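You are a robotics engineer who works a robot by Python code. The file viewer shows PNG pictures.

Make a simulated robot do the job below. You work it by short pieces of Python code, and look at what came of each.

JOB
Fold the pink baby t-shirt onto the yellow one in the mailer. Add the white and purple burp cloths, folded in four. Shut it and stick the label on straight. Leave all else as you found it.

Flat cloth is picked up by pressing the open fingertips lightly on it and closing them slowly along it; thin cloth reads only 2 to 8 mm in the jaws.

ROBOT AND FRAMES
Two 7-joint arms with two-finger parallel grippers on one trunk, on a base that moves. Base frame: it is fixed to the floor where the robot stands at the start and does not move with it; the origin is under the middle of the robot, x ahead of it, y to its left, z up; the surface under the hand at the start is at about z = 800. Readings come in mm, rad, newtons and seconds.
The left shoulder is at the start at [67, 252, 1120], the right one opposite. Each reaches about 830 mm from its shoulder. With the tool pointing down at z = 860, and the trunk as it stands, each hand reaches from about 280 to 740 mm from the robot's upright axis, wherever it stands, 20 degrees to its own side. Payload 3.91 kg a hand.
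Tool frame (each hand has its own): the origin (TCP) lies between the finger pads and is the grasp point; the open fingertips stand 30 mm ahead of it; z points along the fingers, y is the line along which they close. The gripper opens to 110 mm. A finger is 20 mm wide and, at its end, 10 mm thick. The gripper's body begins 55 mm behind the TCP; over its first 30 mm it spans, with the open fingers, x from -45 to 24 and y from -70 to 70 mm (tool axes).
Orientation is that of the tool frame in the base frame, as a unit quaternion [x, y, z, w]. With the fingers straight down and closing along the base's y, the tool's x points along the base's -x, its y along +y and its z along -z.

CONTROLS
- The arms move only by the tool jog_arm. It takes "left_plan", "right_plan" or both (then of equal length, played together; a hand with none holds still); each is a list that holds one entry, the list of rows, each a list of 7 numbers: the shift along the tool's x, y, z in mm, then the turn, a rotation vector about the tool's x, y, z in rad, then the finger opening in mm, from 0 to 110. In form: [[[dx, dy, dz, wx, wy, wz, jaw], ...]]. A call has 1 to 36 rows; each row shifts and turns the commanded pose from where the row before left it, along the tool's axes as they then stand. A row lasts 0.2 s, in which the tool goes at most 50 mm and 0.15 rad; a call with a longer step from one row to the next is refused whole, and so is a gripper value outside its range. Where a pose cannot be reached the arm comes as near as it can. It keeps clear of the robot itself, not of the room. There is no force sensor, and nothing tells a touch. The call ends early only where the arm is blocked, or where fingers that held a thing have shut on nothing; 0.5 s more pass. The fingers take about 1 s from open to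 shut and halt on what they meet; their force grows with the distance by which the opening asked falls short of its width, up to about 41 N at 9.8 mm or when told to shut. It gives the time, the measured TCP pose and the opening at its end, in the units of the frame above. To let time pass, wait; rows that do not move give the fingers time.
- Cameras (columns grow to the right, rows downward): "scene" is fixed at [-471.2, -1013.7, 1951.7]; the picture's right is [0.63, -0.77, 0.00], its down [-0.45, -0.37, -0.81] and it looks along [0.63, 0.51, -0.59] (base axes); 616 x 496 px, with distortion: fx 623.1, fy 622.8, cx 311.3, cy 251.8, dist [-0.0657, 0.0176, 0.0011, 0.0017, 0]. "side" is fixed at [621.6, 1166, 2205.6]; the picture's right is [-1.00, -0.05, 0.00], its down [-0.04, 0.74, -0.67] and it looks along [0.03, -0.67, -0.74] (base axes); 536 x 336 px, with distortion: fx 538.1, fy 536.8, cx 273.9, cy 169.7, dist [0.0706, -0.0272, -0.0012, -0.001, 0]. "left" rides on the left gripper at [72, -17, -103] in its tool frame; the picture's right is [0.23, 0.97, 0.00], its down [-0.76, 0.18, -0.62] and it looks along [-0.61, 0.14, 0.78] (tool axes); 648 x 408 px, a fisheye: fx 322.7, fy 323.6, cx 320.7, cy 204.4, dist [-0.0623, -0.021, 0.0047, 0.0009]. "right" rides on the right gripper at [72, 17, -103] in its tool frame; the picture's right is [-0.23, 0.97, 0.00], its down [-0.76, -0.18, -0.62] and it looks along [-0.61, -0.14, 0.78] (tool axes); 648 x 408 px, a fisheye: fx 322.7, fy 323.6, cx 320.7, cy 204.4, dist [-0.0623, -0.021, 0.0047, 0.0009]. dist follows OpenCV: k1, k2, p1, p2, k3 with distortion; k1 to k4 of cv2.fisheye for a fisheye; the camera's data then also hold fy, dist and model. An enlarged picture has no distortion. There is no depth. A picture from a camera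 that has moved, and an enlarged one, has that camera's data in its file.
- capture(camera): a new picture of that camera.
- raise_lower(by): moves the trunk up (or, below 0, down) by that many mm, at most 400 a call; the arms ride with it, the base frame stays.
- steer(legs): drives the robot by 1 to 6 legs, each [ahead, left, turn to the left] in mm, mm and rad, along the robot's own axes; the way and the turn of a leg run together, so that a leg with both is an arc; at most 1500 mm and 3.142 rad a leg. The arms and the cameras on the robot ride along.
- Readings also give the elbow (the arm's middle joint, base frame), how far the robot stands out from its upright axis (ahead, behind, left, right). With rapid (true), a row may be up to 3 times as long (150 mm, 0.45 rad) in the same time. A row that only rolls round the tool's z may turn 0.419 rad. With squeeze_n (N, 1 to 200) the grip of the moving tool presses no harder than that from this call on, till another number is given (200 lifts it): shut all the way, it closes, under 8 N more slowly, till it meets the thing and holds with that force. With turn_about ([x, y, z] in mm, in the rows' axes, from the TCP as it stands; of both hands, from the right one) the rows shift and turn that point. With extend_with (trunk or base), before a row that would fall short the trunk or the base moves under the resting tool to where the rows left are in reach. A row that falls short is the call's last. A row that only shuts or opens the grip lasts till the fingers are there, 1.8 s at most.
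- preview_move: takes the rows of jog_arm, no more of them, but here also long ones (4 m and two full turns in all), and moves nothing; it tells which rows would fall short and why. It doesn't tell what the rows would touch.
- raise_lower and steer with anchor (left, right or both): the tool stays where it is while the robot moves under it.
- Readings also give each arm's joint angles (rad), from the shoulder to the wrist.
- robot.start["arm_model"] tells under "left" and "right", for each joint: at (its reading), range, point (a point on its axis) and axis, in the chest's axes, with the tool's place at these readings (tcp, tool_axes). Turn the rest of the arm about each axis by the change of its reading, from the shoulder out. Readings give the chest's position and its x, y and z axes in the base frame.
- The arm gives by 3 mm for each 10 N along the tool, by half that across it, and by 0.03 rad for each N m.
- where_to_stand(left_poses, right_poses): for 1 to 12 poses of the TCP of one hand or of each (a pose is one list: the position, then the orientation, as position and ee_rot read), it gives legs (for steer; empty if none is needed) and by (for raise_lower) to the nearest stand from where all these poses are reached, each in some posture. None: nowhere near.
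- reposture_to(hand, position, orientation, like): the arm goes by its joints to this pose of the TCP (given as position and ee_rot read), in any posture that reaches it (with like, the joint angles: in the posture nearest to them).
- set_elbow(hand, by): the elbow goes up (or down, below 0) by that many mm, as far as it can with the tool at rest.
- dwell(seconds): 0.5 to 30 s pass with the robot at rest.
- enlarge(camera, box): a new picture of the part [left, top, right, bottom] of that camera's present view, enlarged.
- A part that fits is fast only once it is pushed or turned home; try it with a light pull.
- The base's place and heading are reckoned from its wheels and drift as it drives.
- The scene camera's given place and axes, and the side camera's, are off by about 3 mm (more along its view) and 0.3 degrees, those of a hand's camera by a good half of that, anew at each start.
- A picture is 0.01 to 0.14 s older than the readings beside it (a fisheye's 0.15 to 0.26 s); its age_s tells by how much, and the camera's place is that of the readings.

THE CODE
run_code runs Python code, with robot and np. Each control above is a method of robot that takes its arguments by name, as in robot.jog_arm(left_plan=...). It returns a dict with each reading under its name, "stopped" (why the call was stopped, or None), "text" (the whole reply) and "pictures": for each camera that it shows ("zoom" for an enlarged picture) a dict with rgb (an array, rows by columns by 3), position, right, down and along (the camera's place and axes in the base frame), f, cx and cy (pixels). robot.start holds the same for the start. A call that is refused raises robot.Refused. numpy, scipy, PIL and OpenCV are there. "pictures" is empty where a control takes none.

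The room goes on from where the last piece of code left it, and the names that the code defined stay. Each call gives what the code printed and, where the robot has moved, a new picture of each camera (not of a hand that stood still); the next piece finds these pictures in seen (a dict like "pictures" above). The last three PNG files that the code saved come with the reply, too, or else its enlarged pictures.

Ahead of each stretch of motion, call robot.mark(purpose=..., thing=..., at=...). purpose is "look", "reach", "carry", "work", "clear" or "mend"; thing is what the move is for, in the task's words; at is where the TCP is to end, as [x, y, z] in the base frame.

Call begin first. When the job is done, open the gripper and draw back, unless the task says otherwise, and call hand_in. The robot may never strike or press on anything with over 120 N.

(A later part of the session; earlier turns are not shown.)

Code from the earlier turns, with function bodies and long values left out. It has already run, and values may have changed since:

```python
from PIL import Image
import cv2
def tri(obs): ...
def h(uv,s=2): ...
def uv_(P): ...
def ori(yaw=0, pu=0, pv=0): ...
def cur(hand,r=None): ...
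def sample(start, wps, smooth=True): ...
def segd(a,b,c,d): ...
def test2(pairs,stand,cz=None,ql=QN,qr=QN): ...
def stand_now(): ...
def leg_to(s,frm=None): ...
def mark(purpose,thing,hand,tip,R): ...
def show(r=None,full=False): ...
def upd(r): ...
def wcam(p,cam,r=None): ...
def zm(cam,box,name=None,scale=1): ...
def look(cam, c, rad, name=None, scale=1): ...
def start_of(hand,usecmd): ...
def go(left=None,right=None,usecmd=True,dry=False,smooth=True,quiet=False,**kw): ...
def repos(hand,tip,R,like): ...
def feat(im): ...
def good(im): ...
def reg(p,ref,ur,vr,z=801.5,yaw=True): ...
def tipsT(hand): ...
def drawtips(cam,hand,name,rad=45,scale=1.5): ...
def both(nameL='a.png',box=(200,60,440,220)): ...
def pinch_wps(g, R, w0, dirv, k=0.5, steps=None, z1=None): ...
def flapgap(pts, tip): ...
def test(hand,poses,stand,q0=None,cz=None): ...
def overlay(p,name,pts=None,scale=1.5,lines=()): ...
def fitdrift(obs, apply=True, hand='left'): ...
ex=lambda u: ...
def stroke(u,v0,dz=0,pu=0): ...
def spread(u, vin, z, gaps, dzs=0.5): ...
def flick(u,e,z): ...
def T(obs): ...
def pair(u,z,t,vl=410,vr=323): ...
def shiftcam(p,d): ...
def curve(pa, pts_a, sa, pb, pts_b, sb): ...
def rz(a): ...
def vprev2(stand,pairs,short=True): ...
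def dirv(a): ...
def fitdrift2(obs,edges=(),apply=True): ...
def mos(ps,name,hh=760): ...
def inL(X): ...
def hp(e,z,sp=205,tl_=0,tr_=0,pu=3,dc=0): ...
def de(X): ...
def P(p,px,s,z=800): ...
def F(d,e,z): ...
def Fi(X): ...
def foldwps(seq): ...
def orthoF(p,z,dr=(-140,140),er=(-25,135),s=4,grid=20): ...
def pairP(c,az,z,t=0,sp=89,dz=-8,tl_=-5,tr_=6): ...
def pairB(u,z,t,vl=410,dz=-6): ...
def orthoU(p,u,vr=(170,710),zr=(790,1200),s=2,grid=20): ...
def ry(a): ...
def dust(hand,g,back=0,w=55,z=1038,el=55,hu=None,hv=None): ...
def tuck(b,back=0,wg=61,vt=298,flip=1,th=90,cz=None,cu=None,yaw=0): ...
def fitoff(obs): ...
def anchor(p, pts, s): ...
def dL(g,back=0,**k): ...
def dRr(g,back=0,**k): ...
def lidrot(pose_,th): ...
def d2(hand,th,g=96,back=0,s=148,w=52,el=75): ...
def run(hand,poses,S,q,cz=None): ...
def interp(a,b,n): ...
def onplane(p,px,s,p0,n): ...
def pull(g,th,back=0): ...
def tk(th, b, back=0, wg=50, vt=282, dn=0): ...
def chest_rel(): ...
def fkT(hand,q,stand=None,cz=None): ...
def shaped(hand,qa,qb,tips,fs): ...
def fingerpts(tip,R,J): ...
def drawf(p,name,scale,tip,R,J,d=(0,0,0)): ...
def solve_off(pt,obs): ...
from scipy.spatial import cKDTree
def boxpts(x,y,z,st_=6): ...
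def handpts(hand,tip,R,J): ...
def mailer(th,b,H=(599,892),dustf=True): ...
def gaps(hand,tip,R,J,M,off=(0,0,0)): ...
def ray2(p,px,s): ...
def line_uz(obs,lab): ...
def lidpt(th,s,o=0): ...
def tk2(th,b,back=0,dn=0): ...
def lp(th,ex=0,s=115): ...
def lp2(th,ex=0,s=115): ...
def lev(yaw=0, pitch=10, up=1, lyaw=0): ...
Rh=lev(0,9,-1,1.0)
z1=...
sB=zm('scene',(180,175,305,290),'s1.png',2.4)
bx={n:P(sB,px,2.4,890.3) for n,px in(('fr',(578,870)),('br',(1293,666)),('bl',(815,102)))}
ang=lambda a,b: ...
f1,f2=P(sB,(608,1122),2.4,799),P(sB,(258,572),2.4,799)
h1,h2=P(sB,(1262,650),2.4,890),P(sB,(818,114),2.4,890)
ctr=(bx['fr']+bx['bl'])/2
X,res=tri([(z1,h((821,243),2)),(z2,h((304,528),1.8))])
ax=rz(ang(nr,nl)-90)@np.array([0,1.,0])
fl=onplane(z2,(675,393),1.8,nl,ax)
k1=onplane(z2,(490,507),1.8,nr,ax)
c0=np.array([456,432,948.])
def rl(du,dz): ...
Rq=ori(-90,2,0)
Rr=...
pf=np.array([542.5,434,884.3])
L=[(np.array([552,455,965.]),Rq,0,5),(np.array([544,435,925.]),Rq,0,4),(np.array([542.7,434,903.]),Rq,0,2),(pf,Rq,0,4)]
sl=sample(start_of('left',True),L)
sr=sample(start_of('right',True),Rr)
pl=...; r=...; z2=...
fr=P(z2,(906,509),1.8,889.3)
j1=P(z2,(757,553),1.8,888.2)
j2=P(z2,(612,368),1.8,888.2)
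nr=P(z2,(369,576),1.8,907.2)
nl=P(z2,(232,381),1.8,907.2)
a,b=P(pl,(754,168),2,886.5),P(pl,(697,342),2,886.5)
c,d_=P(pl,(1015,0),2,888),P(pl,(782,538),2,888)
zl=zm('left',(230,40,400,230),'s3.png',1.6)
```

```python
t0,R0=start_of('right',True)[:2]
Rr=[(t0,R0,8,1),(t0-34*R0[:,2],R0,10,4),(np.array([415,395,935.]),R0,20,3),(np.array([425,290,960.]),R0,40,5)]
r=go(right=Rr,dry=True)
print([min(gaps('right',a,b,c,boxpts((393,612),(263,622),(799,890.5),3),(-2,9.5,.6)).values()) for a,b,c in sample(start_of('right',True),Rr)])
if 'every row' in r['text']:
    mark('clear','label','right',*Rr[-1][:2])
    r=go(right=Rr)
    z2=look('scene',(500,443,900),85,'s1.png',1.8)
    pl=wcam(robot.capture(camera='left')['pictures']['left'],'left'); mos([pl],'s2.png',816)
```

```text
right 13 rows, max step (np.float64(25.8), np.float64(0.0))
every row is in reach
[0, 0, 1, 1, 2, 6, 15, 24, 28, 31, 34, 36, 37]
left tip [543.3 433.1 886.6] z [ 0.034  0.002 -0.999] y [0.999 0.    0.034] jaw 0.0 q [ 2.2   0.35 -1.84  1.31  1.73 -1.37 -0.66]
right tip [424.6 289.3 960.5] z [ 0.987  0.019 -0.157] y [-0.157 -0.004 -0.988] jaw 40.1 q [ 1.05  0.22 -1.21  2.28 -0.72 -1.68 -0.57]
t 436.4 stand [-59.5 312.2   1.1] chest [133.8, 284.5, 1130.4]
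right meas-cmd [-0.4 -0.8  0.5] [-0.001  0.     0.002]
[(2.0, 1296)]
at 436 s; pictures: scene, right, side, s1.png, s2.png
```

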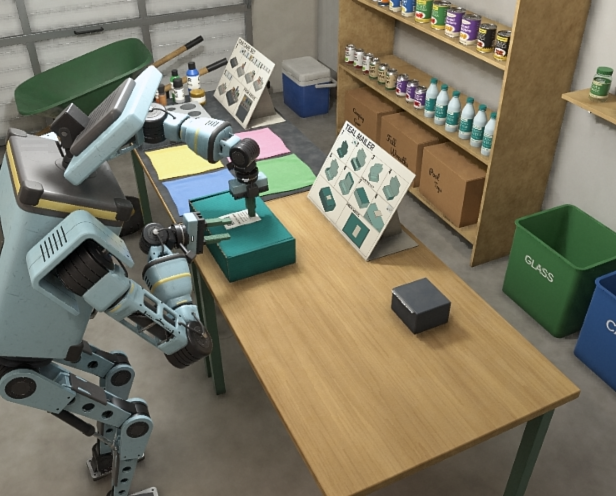

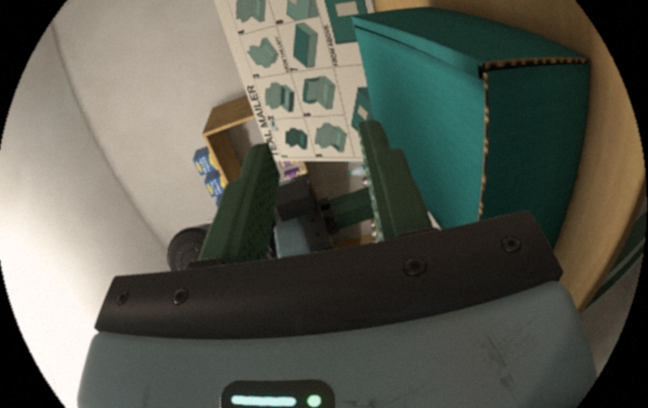

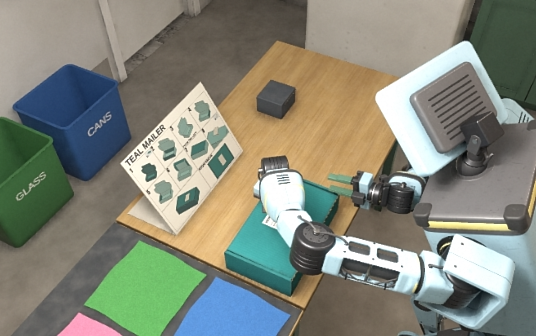

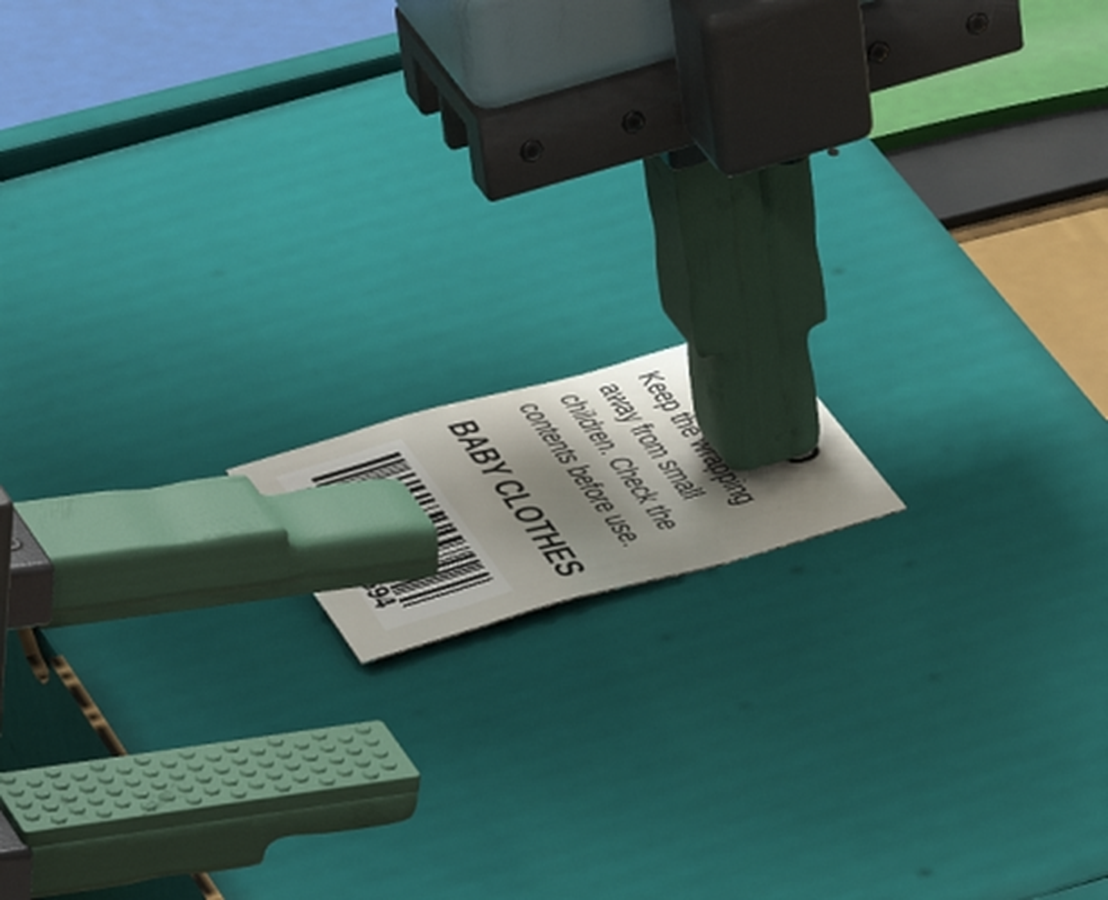

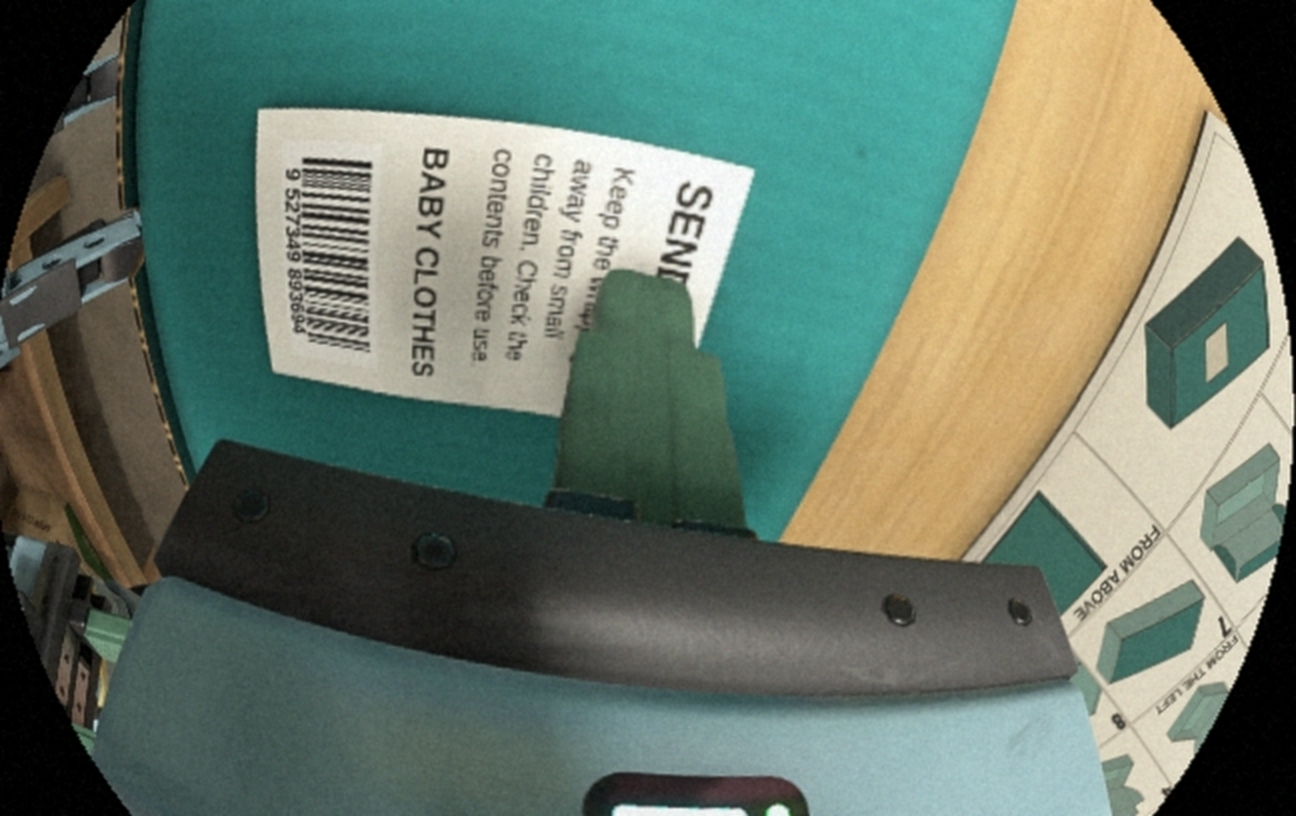

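```python
def pt(u,z): return np.array([u,434+(u-542.5)*0.015,z])
L=[(pt(541.5,897),Rq,0,2),(pt(522,903),Rq,0,1),(pt(505,897),Rq,0,1),(pt(504,882.9),Rq,0,3),(pt(504,882.9),Rq,0,2),
   (pt(503,896),Rq,0,2),(pt(484,902),Rq,0,1),(pt(467,896),Rq,0,1),(pt(466,881.8),Rq,0,3),(pt(466,881.8),Rq,0,2)]
B=np.vstack(list(handpts('right',*start_of('right',True)).values()))
print(min(cKDTree(np.vstack(list(handpts('left',*a).values()))).query(B)[0].min() for a in sample(start_of('left',True),L)))
r=go(left=L,dry=True)
if 'every row' in r['text']:
    mark('work','label','left',*L[-1][:2])
    r=go(left=L)
    z2=look('scene',(500,443,900),85,'s1.png',1.8)
    pl=wcam(robot.capture(camera='left')['pictures']['left'],'left'); mos([pl],'s2.png',816)
```

```text
67.19411680063223
left 18 rows, max step (np.float64(20.4), np.float64(0.0))
every row is in reach
left tip [466.2 432.3 884. ] z [ 0.034  0.002 -0.999] y [0.999 0.    0.034] jaw 0.0 q [ 2.25  0.48 -1.87  1.69  1.68 -1.32 -0.41]
right tip [424.4 289.4 960.5] z [ 0.988  0.016 -0.156] y [-0.156 -0.004 -0.988] jaw 40.1 q [ 1.05  0.22 -1.21  2.28 -0.72 -1.68 -0.57]
t 440.1 stand [-59.5 312.2   1.1] chest [133.9, 284.8, 1131.4]
left meas-cmd [ 0.2 -0.6  2.2] [0.002 0.001 0.   ]
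[(2.0, 1296)]
at 440 s; pictures: scene, left, side, s1.png, s2.png
```

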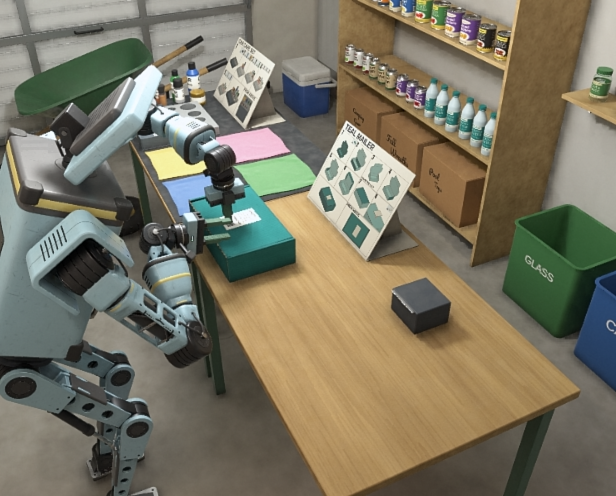

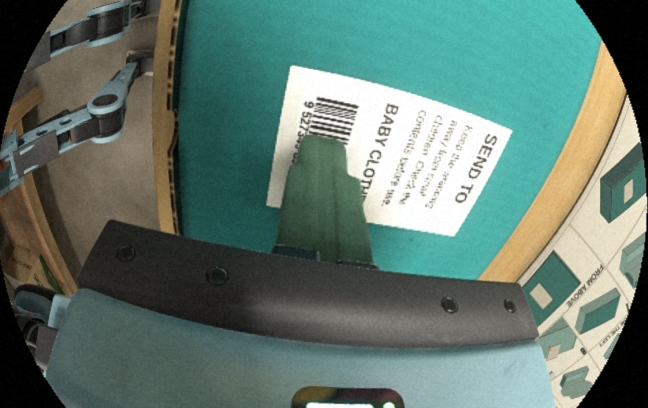

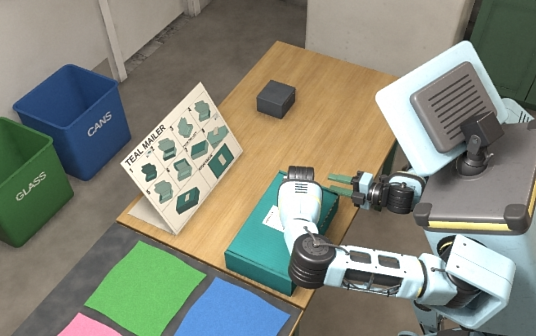

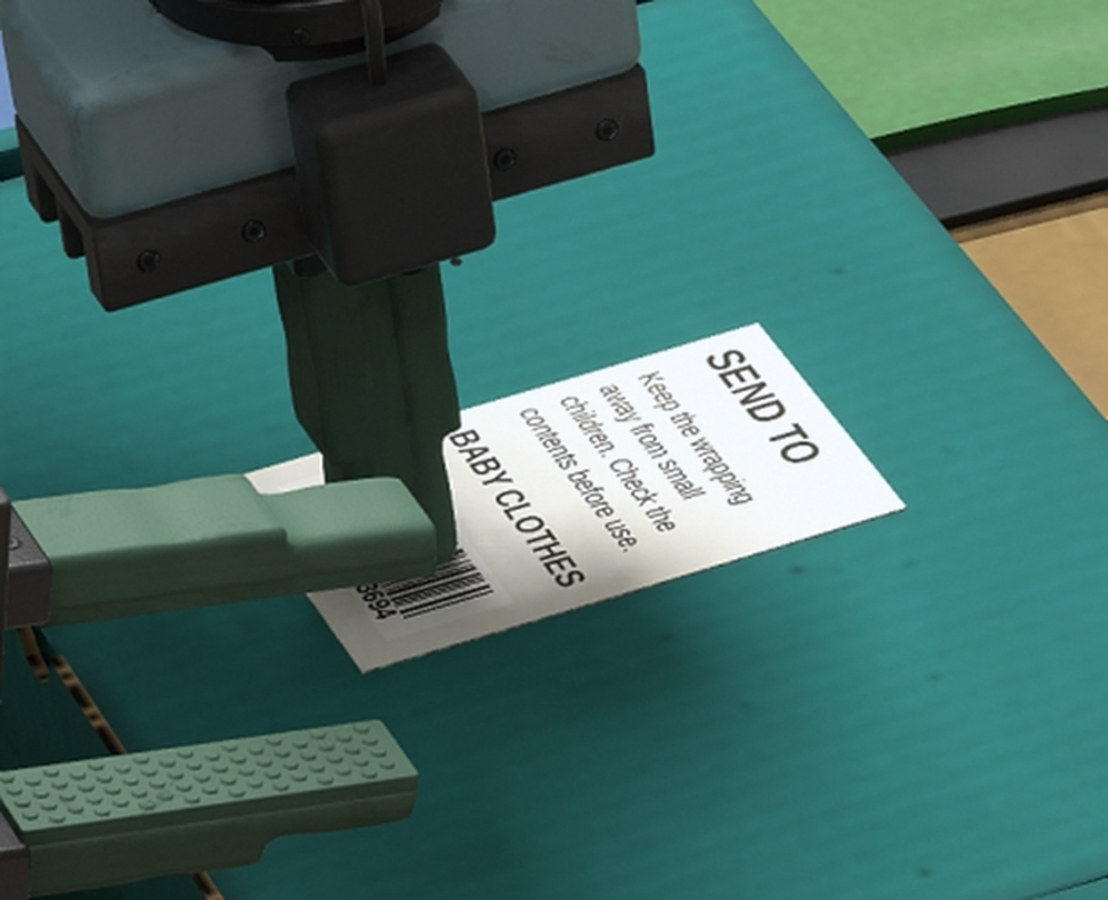

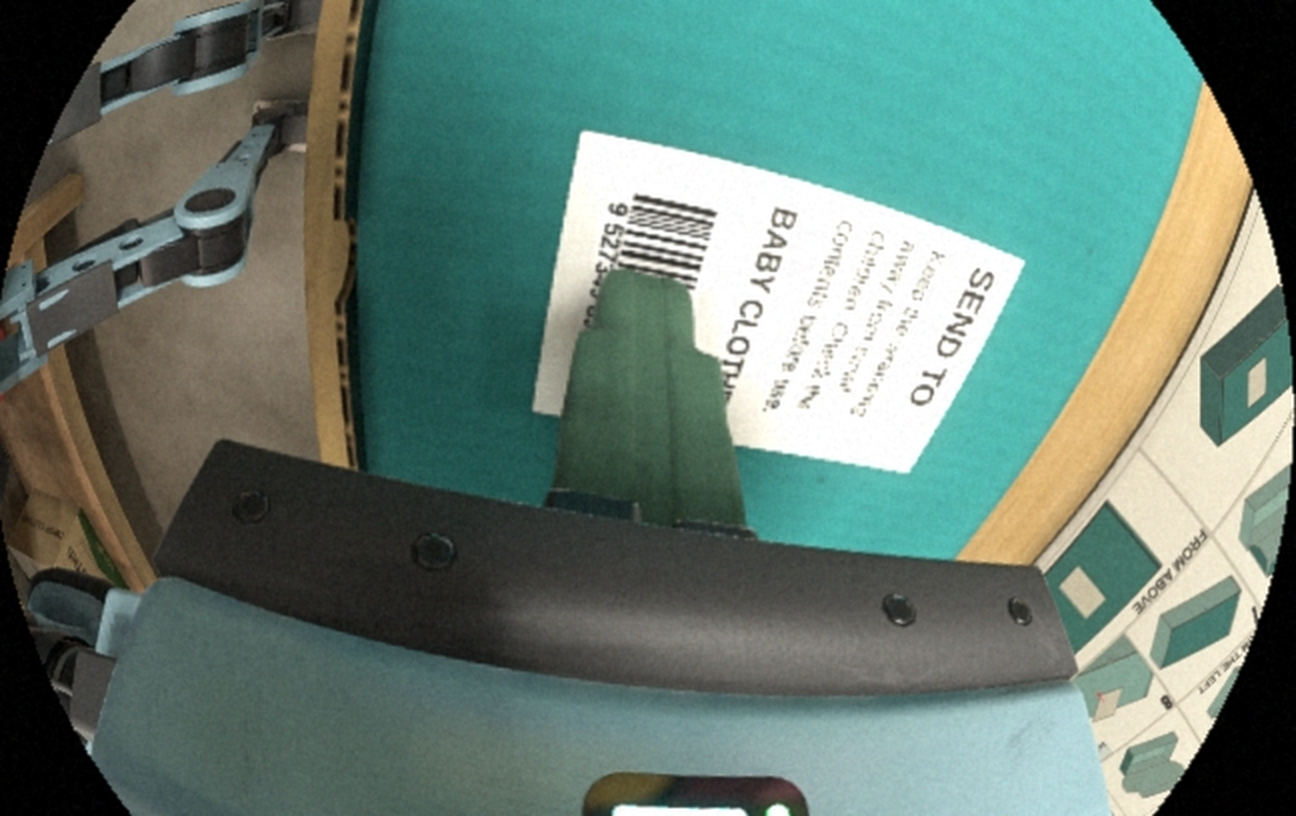

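```python
L=[(pt(465,915),Rq,0,2),(np.array([450,490,995.]),ori(-90,8,0),35,4),(np.array([410,610,1050.]),ori(-90,15,0),70,5)]
Rr=[(np.array([440,225,985.]),lev(0,14,-1,1),55,4),(np.array([465,110,1010.]),lev(0,22,-1,1),70,7)]
r=go(left=L,right=Rr,dry=True)
if 'every row' in r['text']:
    mark('clear','mailer','left',*L[-1][:2])
    r=go(left=L,right=Rr)
    z2=look('scene',(502,443,888),70,'s1.png',1.8); sB=zm('scene',(180,175,305,290),'s2.png',2.2); sA=zm('side',(215,160,350,300),'s3.png',2.6)
```

```text
left 11 rows, max step (np.float64(31.2), np.float64(0.026))
right 11 rows, max step (np.float64(18.4), np.float64(0.022))
right hand would fall short: row 9, 11 (row 9: joint 4 at its end (1 is at the shoulder); short by 18.0 mm and 0.017 rad; the last pose is in reach with the trunk moved by 50.0 mm; with extend_with the robot looks for a place from which the rows are in reach)
at 440 s; pictures: scene, side
```

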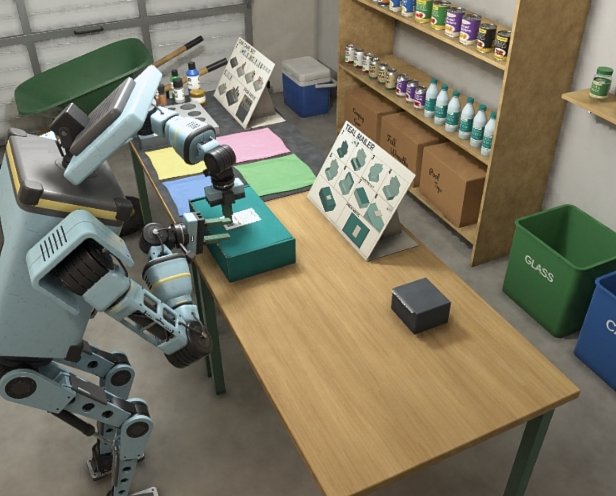

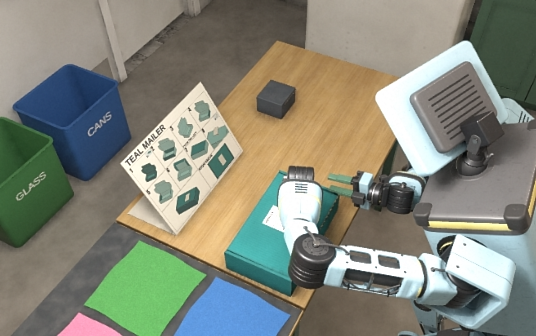

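```python
Rr=[(np.array([460,225,980.]),lev(0,13,-1,1),55,4),(np.array([510,110,995.]),lev(0,18,-1,1),70,7)]
r=go(left=L,right=Rr,dry=True)
if 'every row' in r['text']:
    mark('clear','mailer','left',*L[-1][:2])
    r=go(left=L,right=Rr)
    z2=look('scene',(502,443,888),70,'s1.png',1.8); sB=zm('scene',(180,175,305,290),'s2.png',2.2); sA=zm('side',(215,160,350,300),'s3.png',2.6)
```

```text
left 11 rows, max step (np.float64(31.2), np.float64(0.026))
right 11 rows, max step (np.float64(19.8), np.float64(0.017))
every row is in reach
left tip [ 410.   608.6 1050.4] z [ 0.253 -0.001 -0.967] y [ 0.967 -0.003  0.253] jaw 70.1 q [ 2.62  1.08 -1.78  2.08  1.73 -1.55 -0.61]
right tip [510.  109.7 995.4] z [ 0.95   0.02  -0.311] y [-0.311 -0.003 -0.951] jaw 71.0 q [ 1.09  0.7  -0.68  2.38  0.01 -1.45 -0.63]
t 443.1 stand [-59.5 312.2   1.1] chest [134.0, 284.7, 1131.0]
left meas-cmd [ 0.1 -1.3  0.4] [-0.     0.006 -0.003]
right meas-cmd [ 0.1 -0.4  0.4] [0.004 0.002 0.003]
at 443 s; pictures: scene, right, left, side, s1.png, s2.png, s3.png
```

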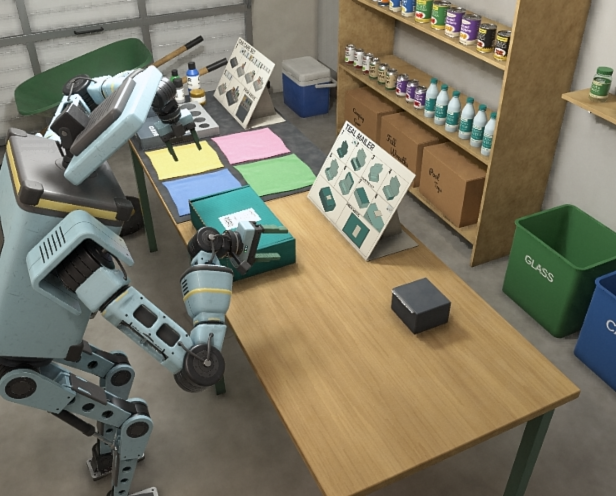

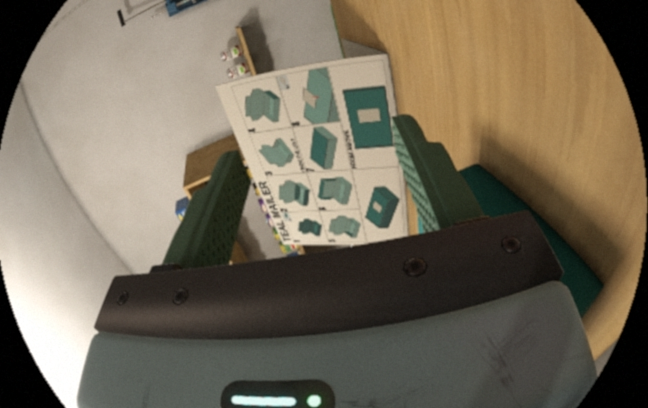

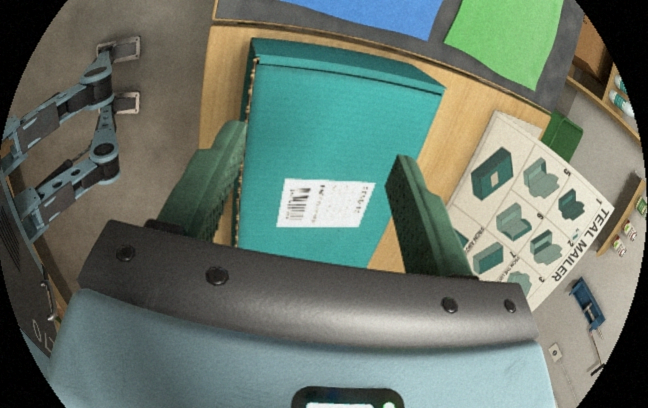

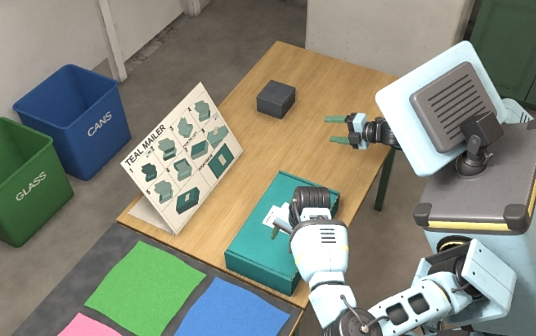

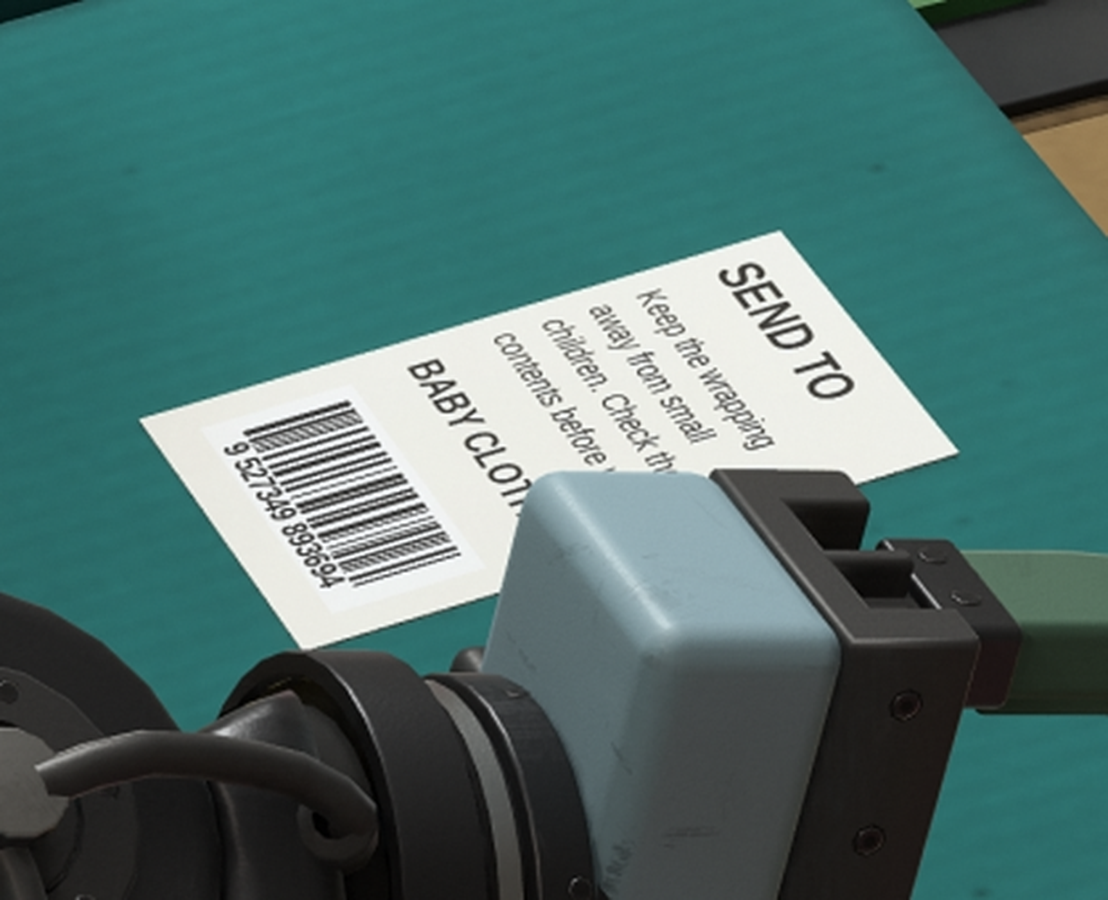

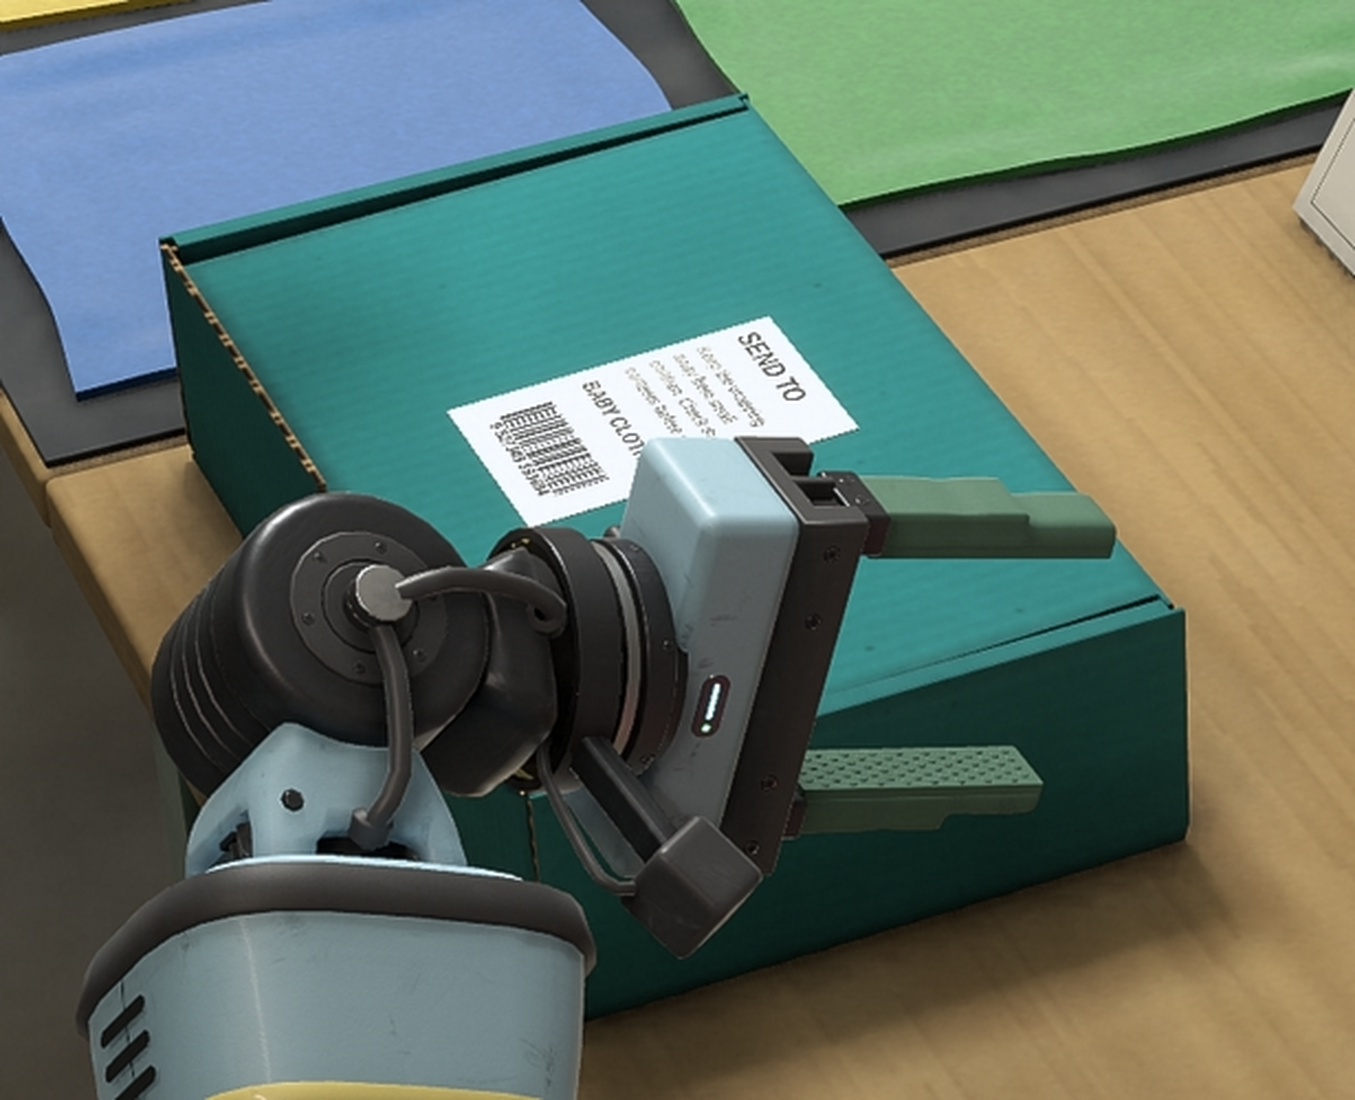

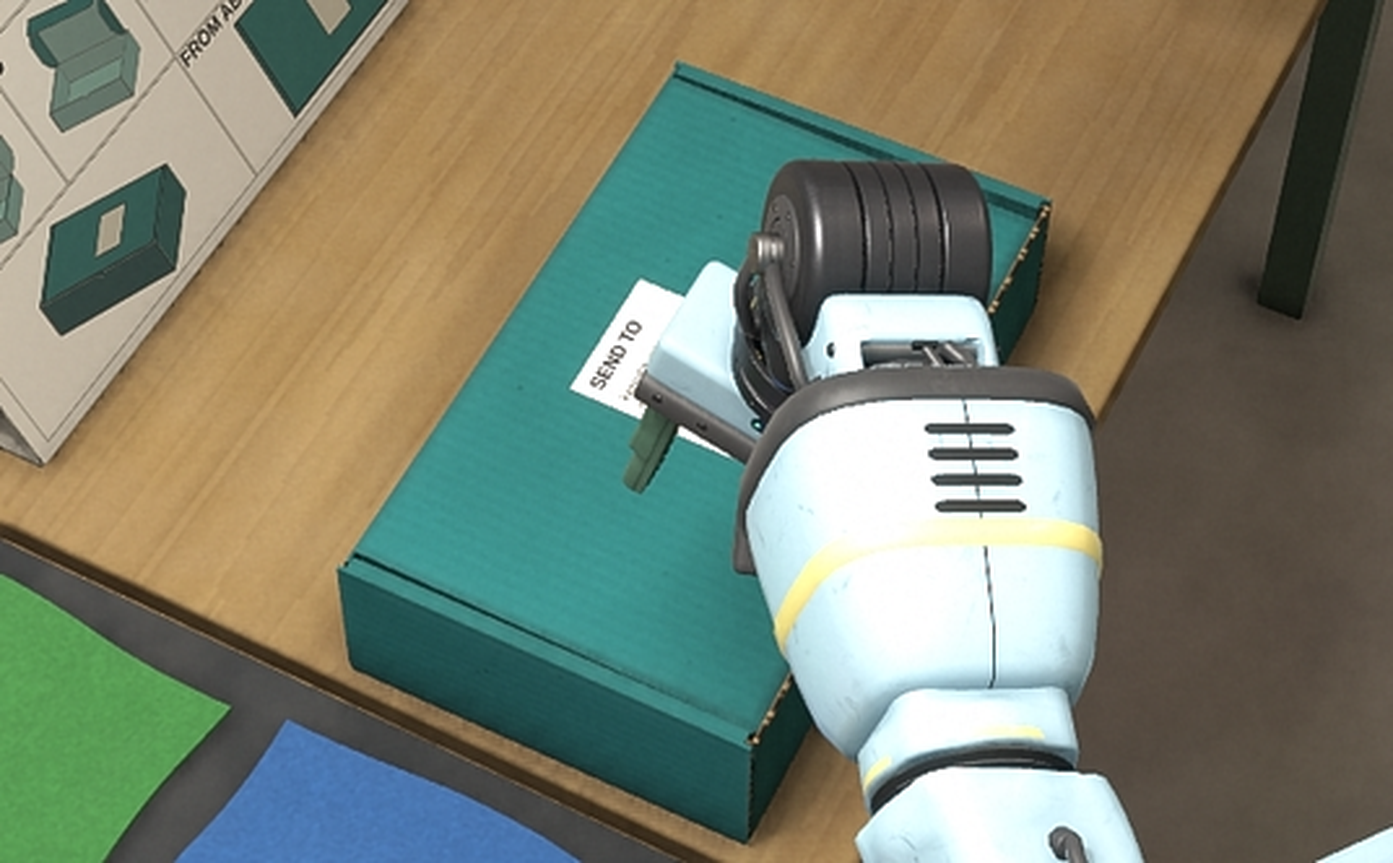

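```python
Lc={'fl':P(z2,(780,230),1.8,889.3),'fr':P(z2,(959,453),1.8,889.3),'nl':P(z2,(139,419),1.8,885.6),'nr':P(z2,(303,650),1.8,885.6)}
print({k:v.round(1) for k,v in Lc.items()}); print('centre',np.mean(list(Lc.values()),0).round(1),'yaw',ang(Lc['nl'],Lc['fl']),ang(Lc['nr'],Lc['fr']),ang(Lc['fr'],Lc['fl'])-90,ang(Lc['nr'],Lc['nl'])-90)
ims=[]
for cam in('scene','side'):
    a=robot.start['pictures'][cam]['rgb']; b=robot.capture(camera=cam)['pictures'][cam]['rgb']
    d=np.abs(cv2.GaussianBlur(a.astype(np.float32),(0,0),1)-cv2.GaussianBlur(b.astype(np.float32),(0,0),1)).max(2)
    im=np.hstack([a,b,np.repeat(np.clip(d*4,0,255).astype(np.uint8)[...,None],3,2)]); Image.fromarray(im).save(cam+'_cmp.png')
zl=zm('left',(220,20,460,280),'s3.png',1.6)
```

```text
{'fl': array([558.7, 482.1, 889.3]), 'fr': array([560.1, 405.7, 889.3]), 'nl': array([444.7, 479.7, 885.6]), 'nr': array([446.3, 403.9, 885.6])}
centre [502.5 442.9 887.4] yaw 1.213813747286435 0.9263476513836165 1.0863292562853815 1.242062856620862
at 443 s; pictures: scene_cmp.png, side_cmp.png, s3.png
```

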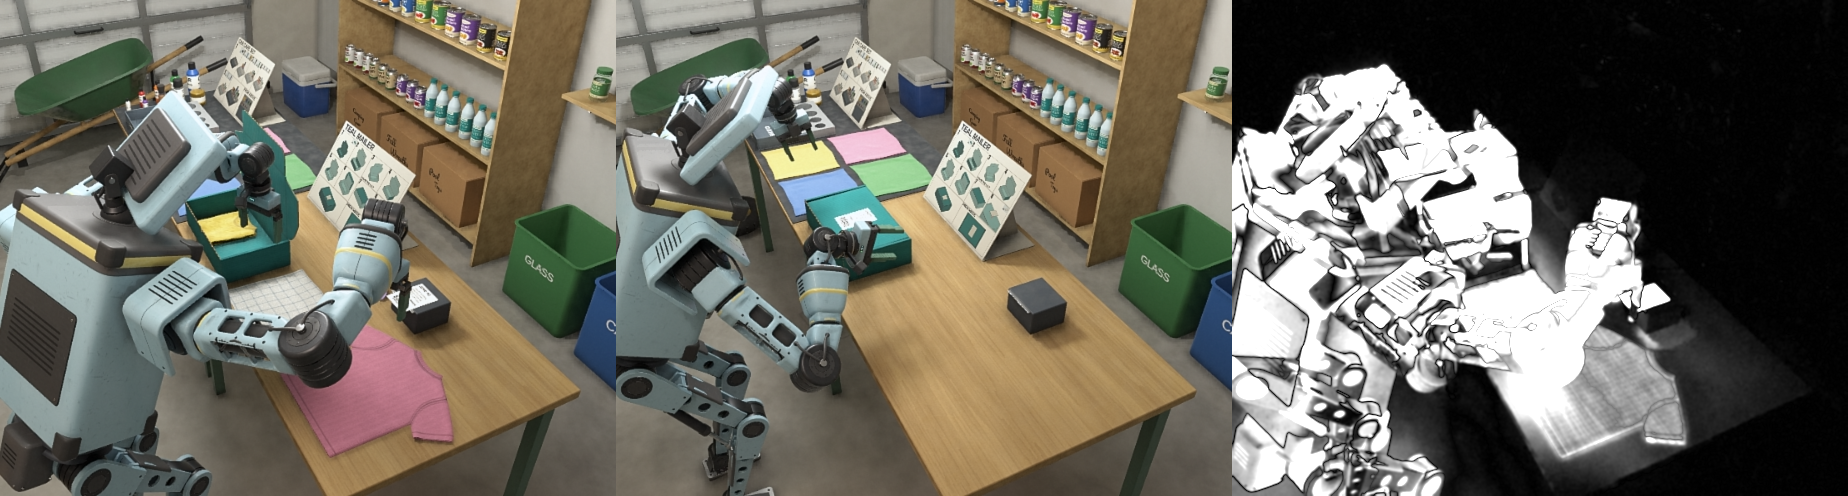

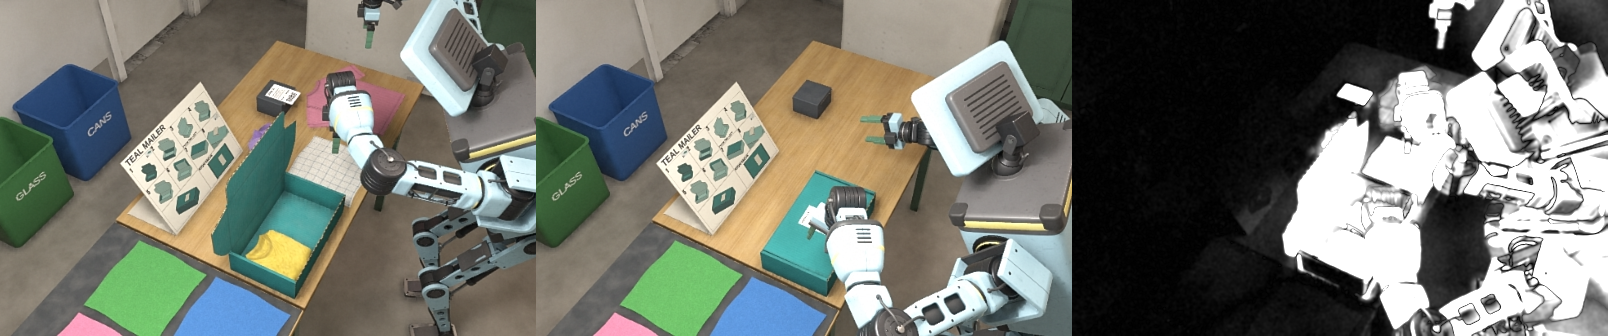

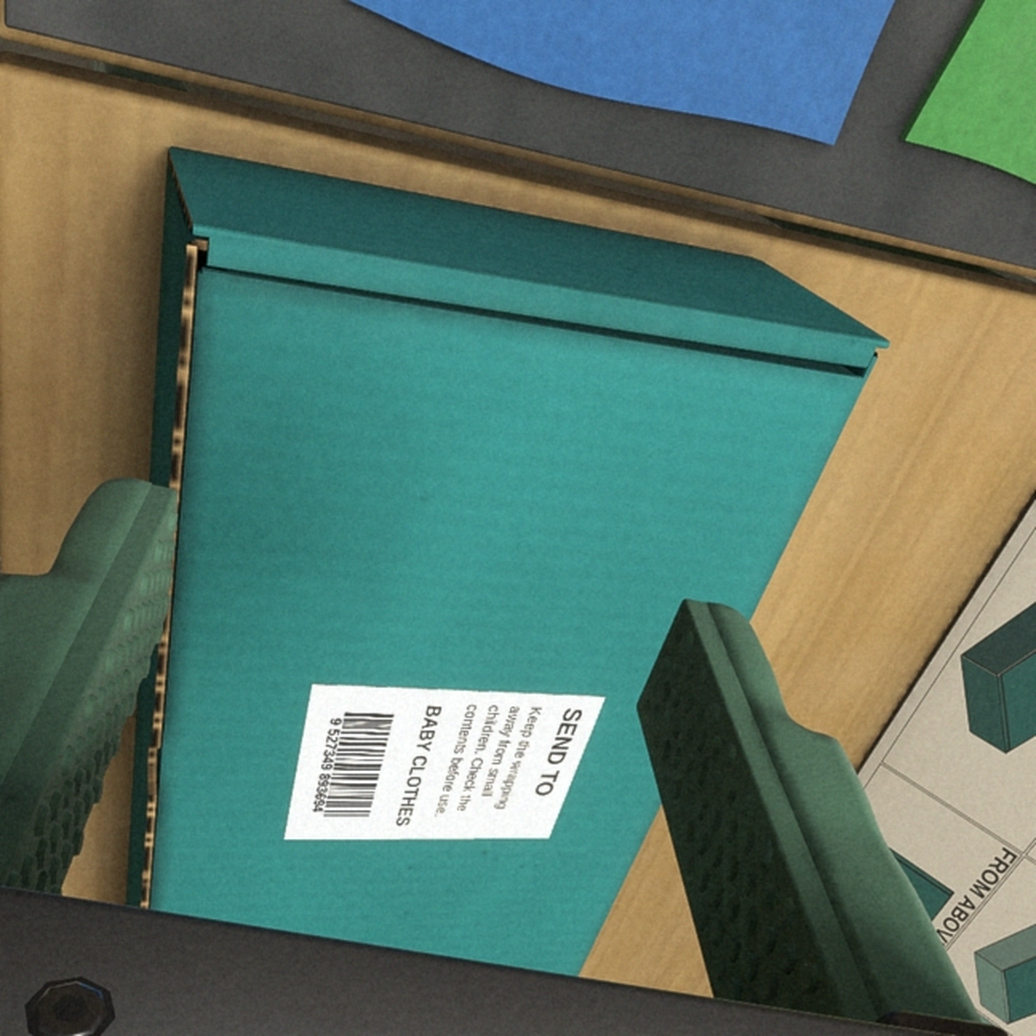

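Request:
hand_in()

```text
Handed in.
```

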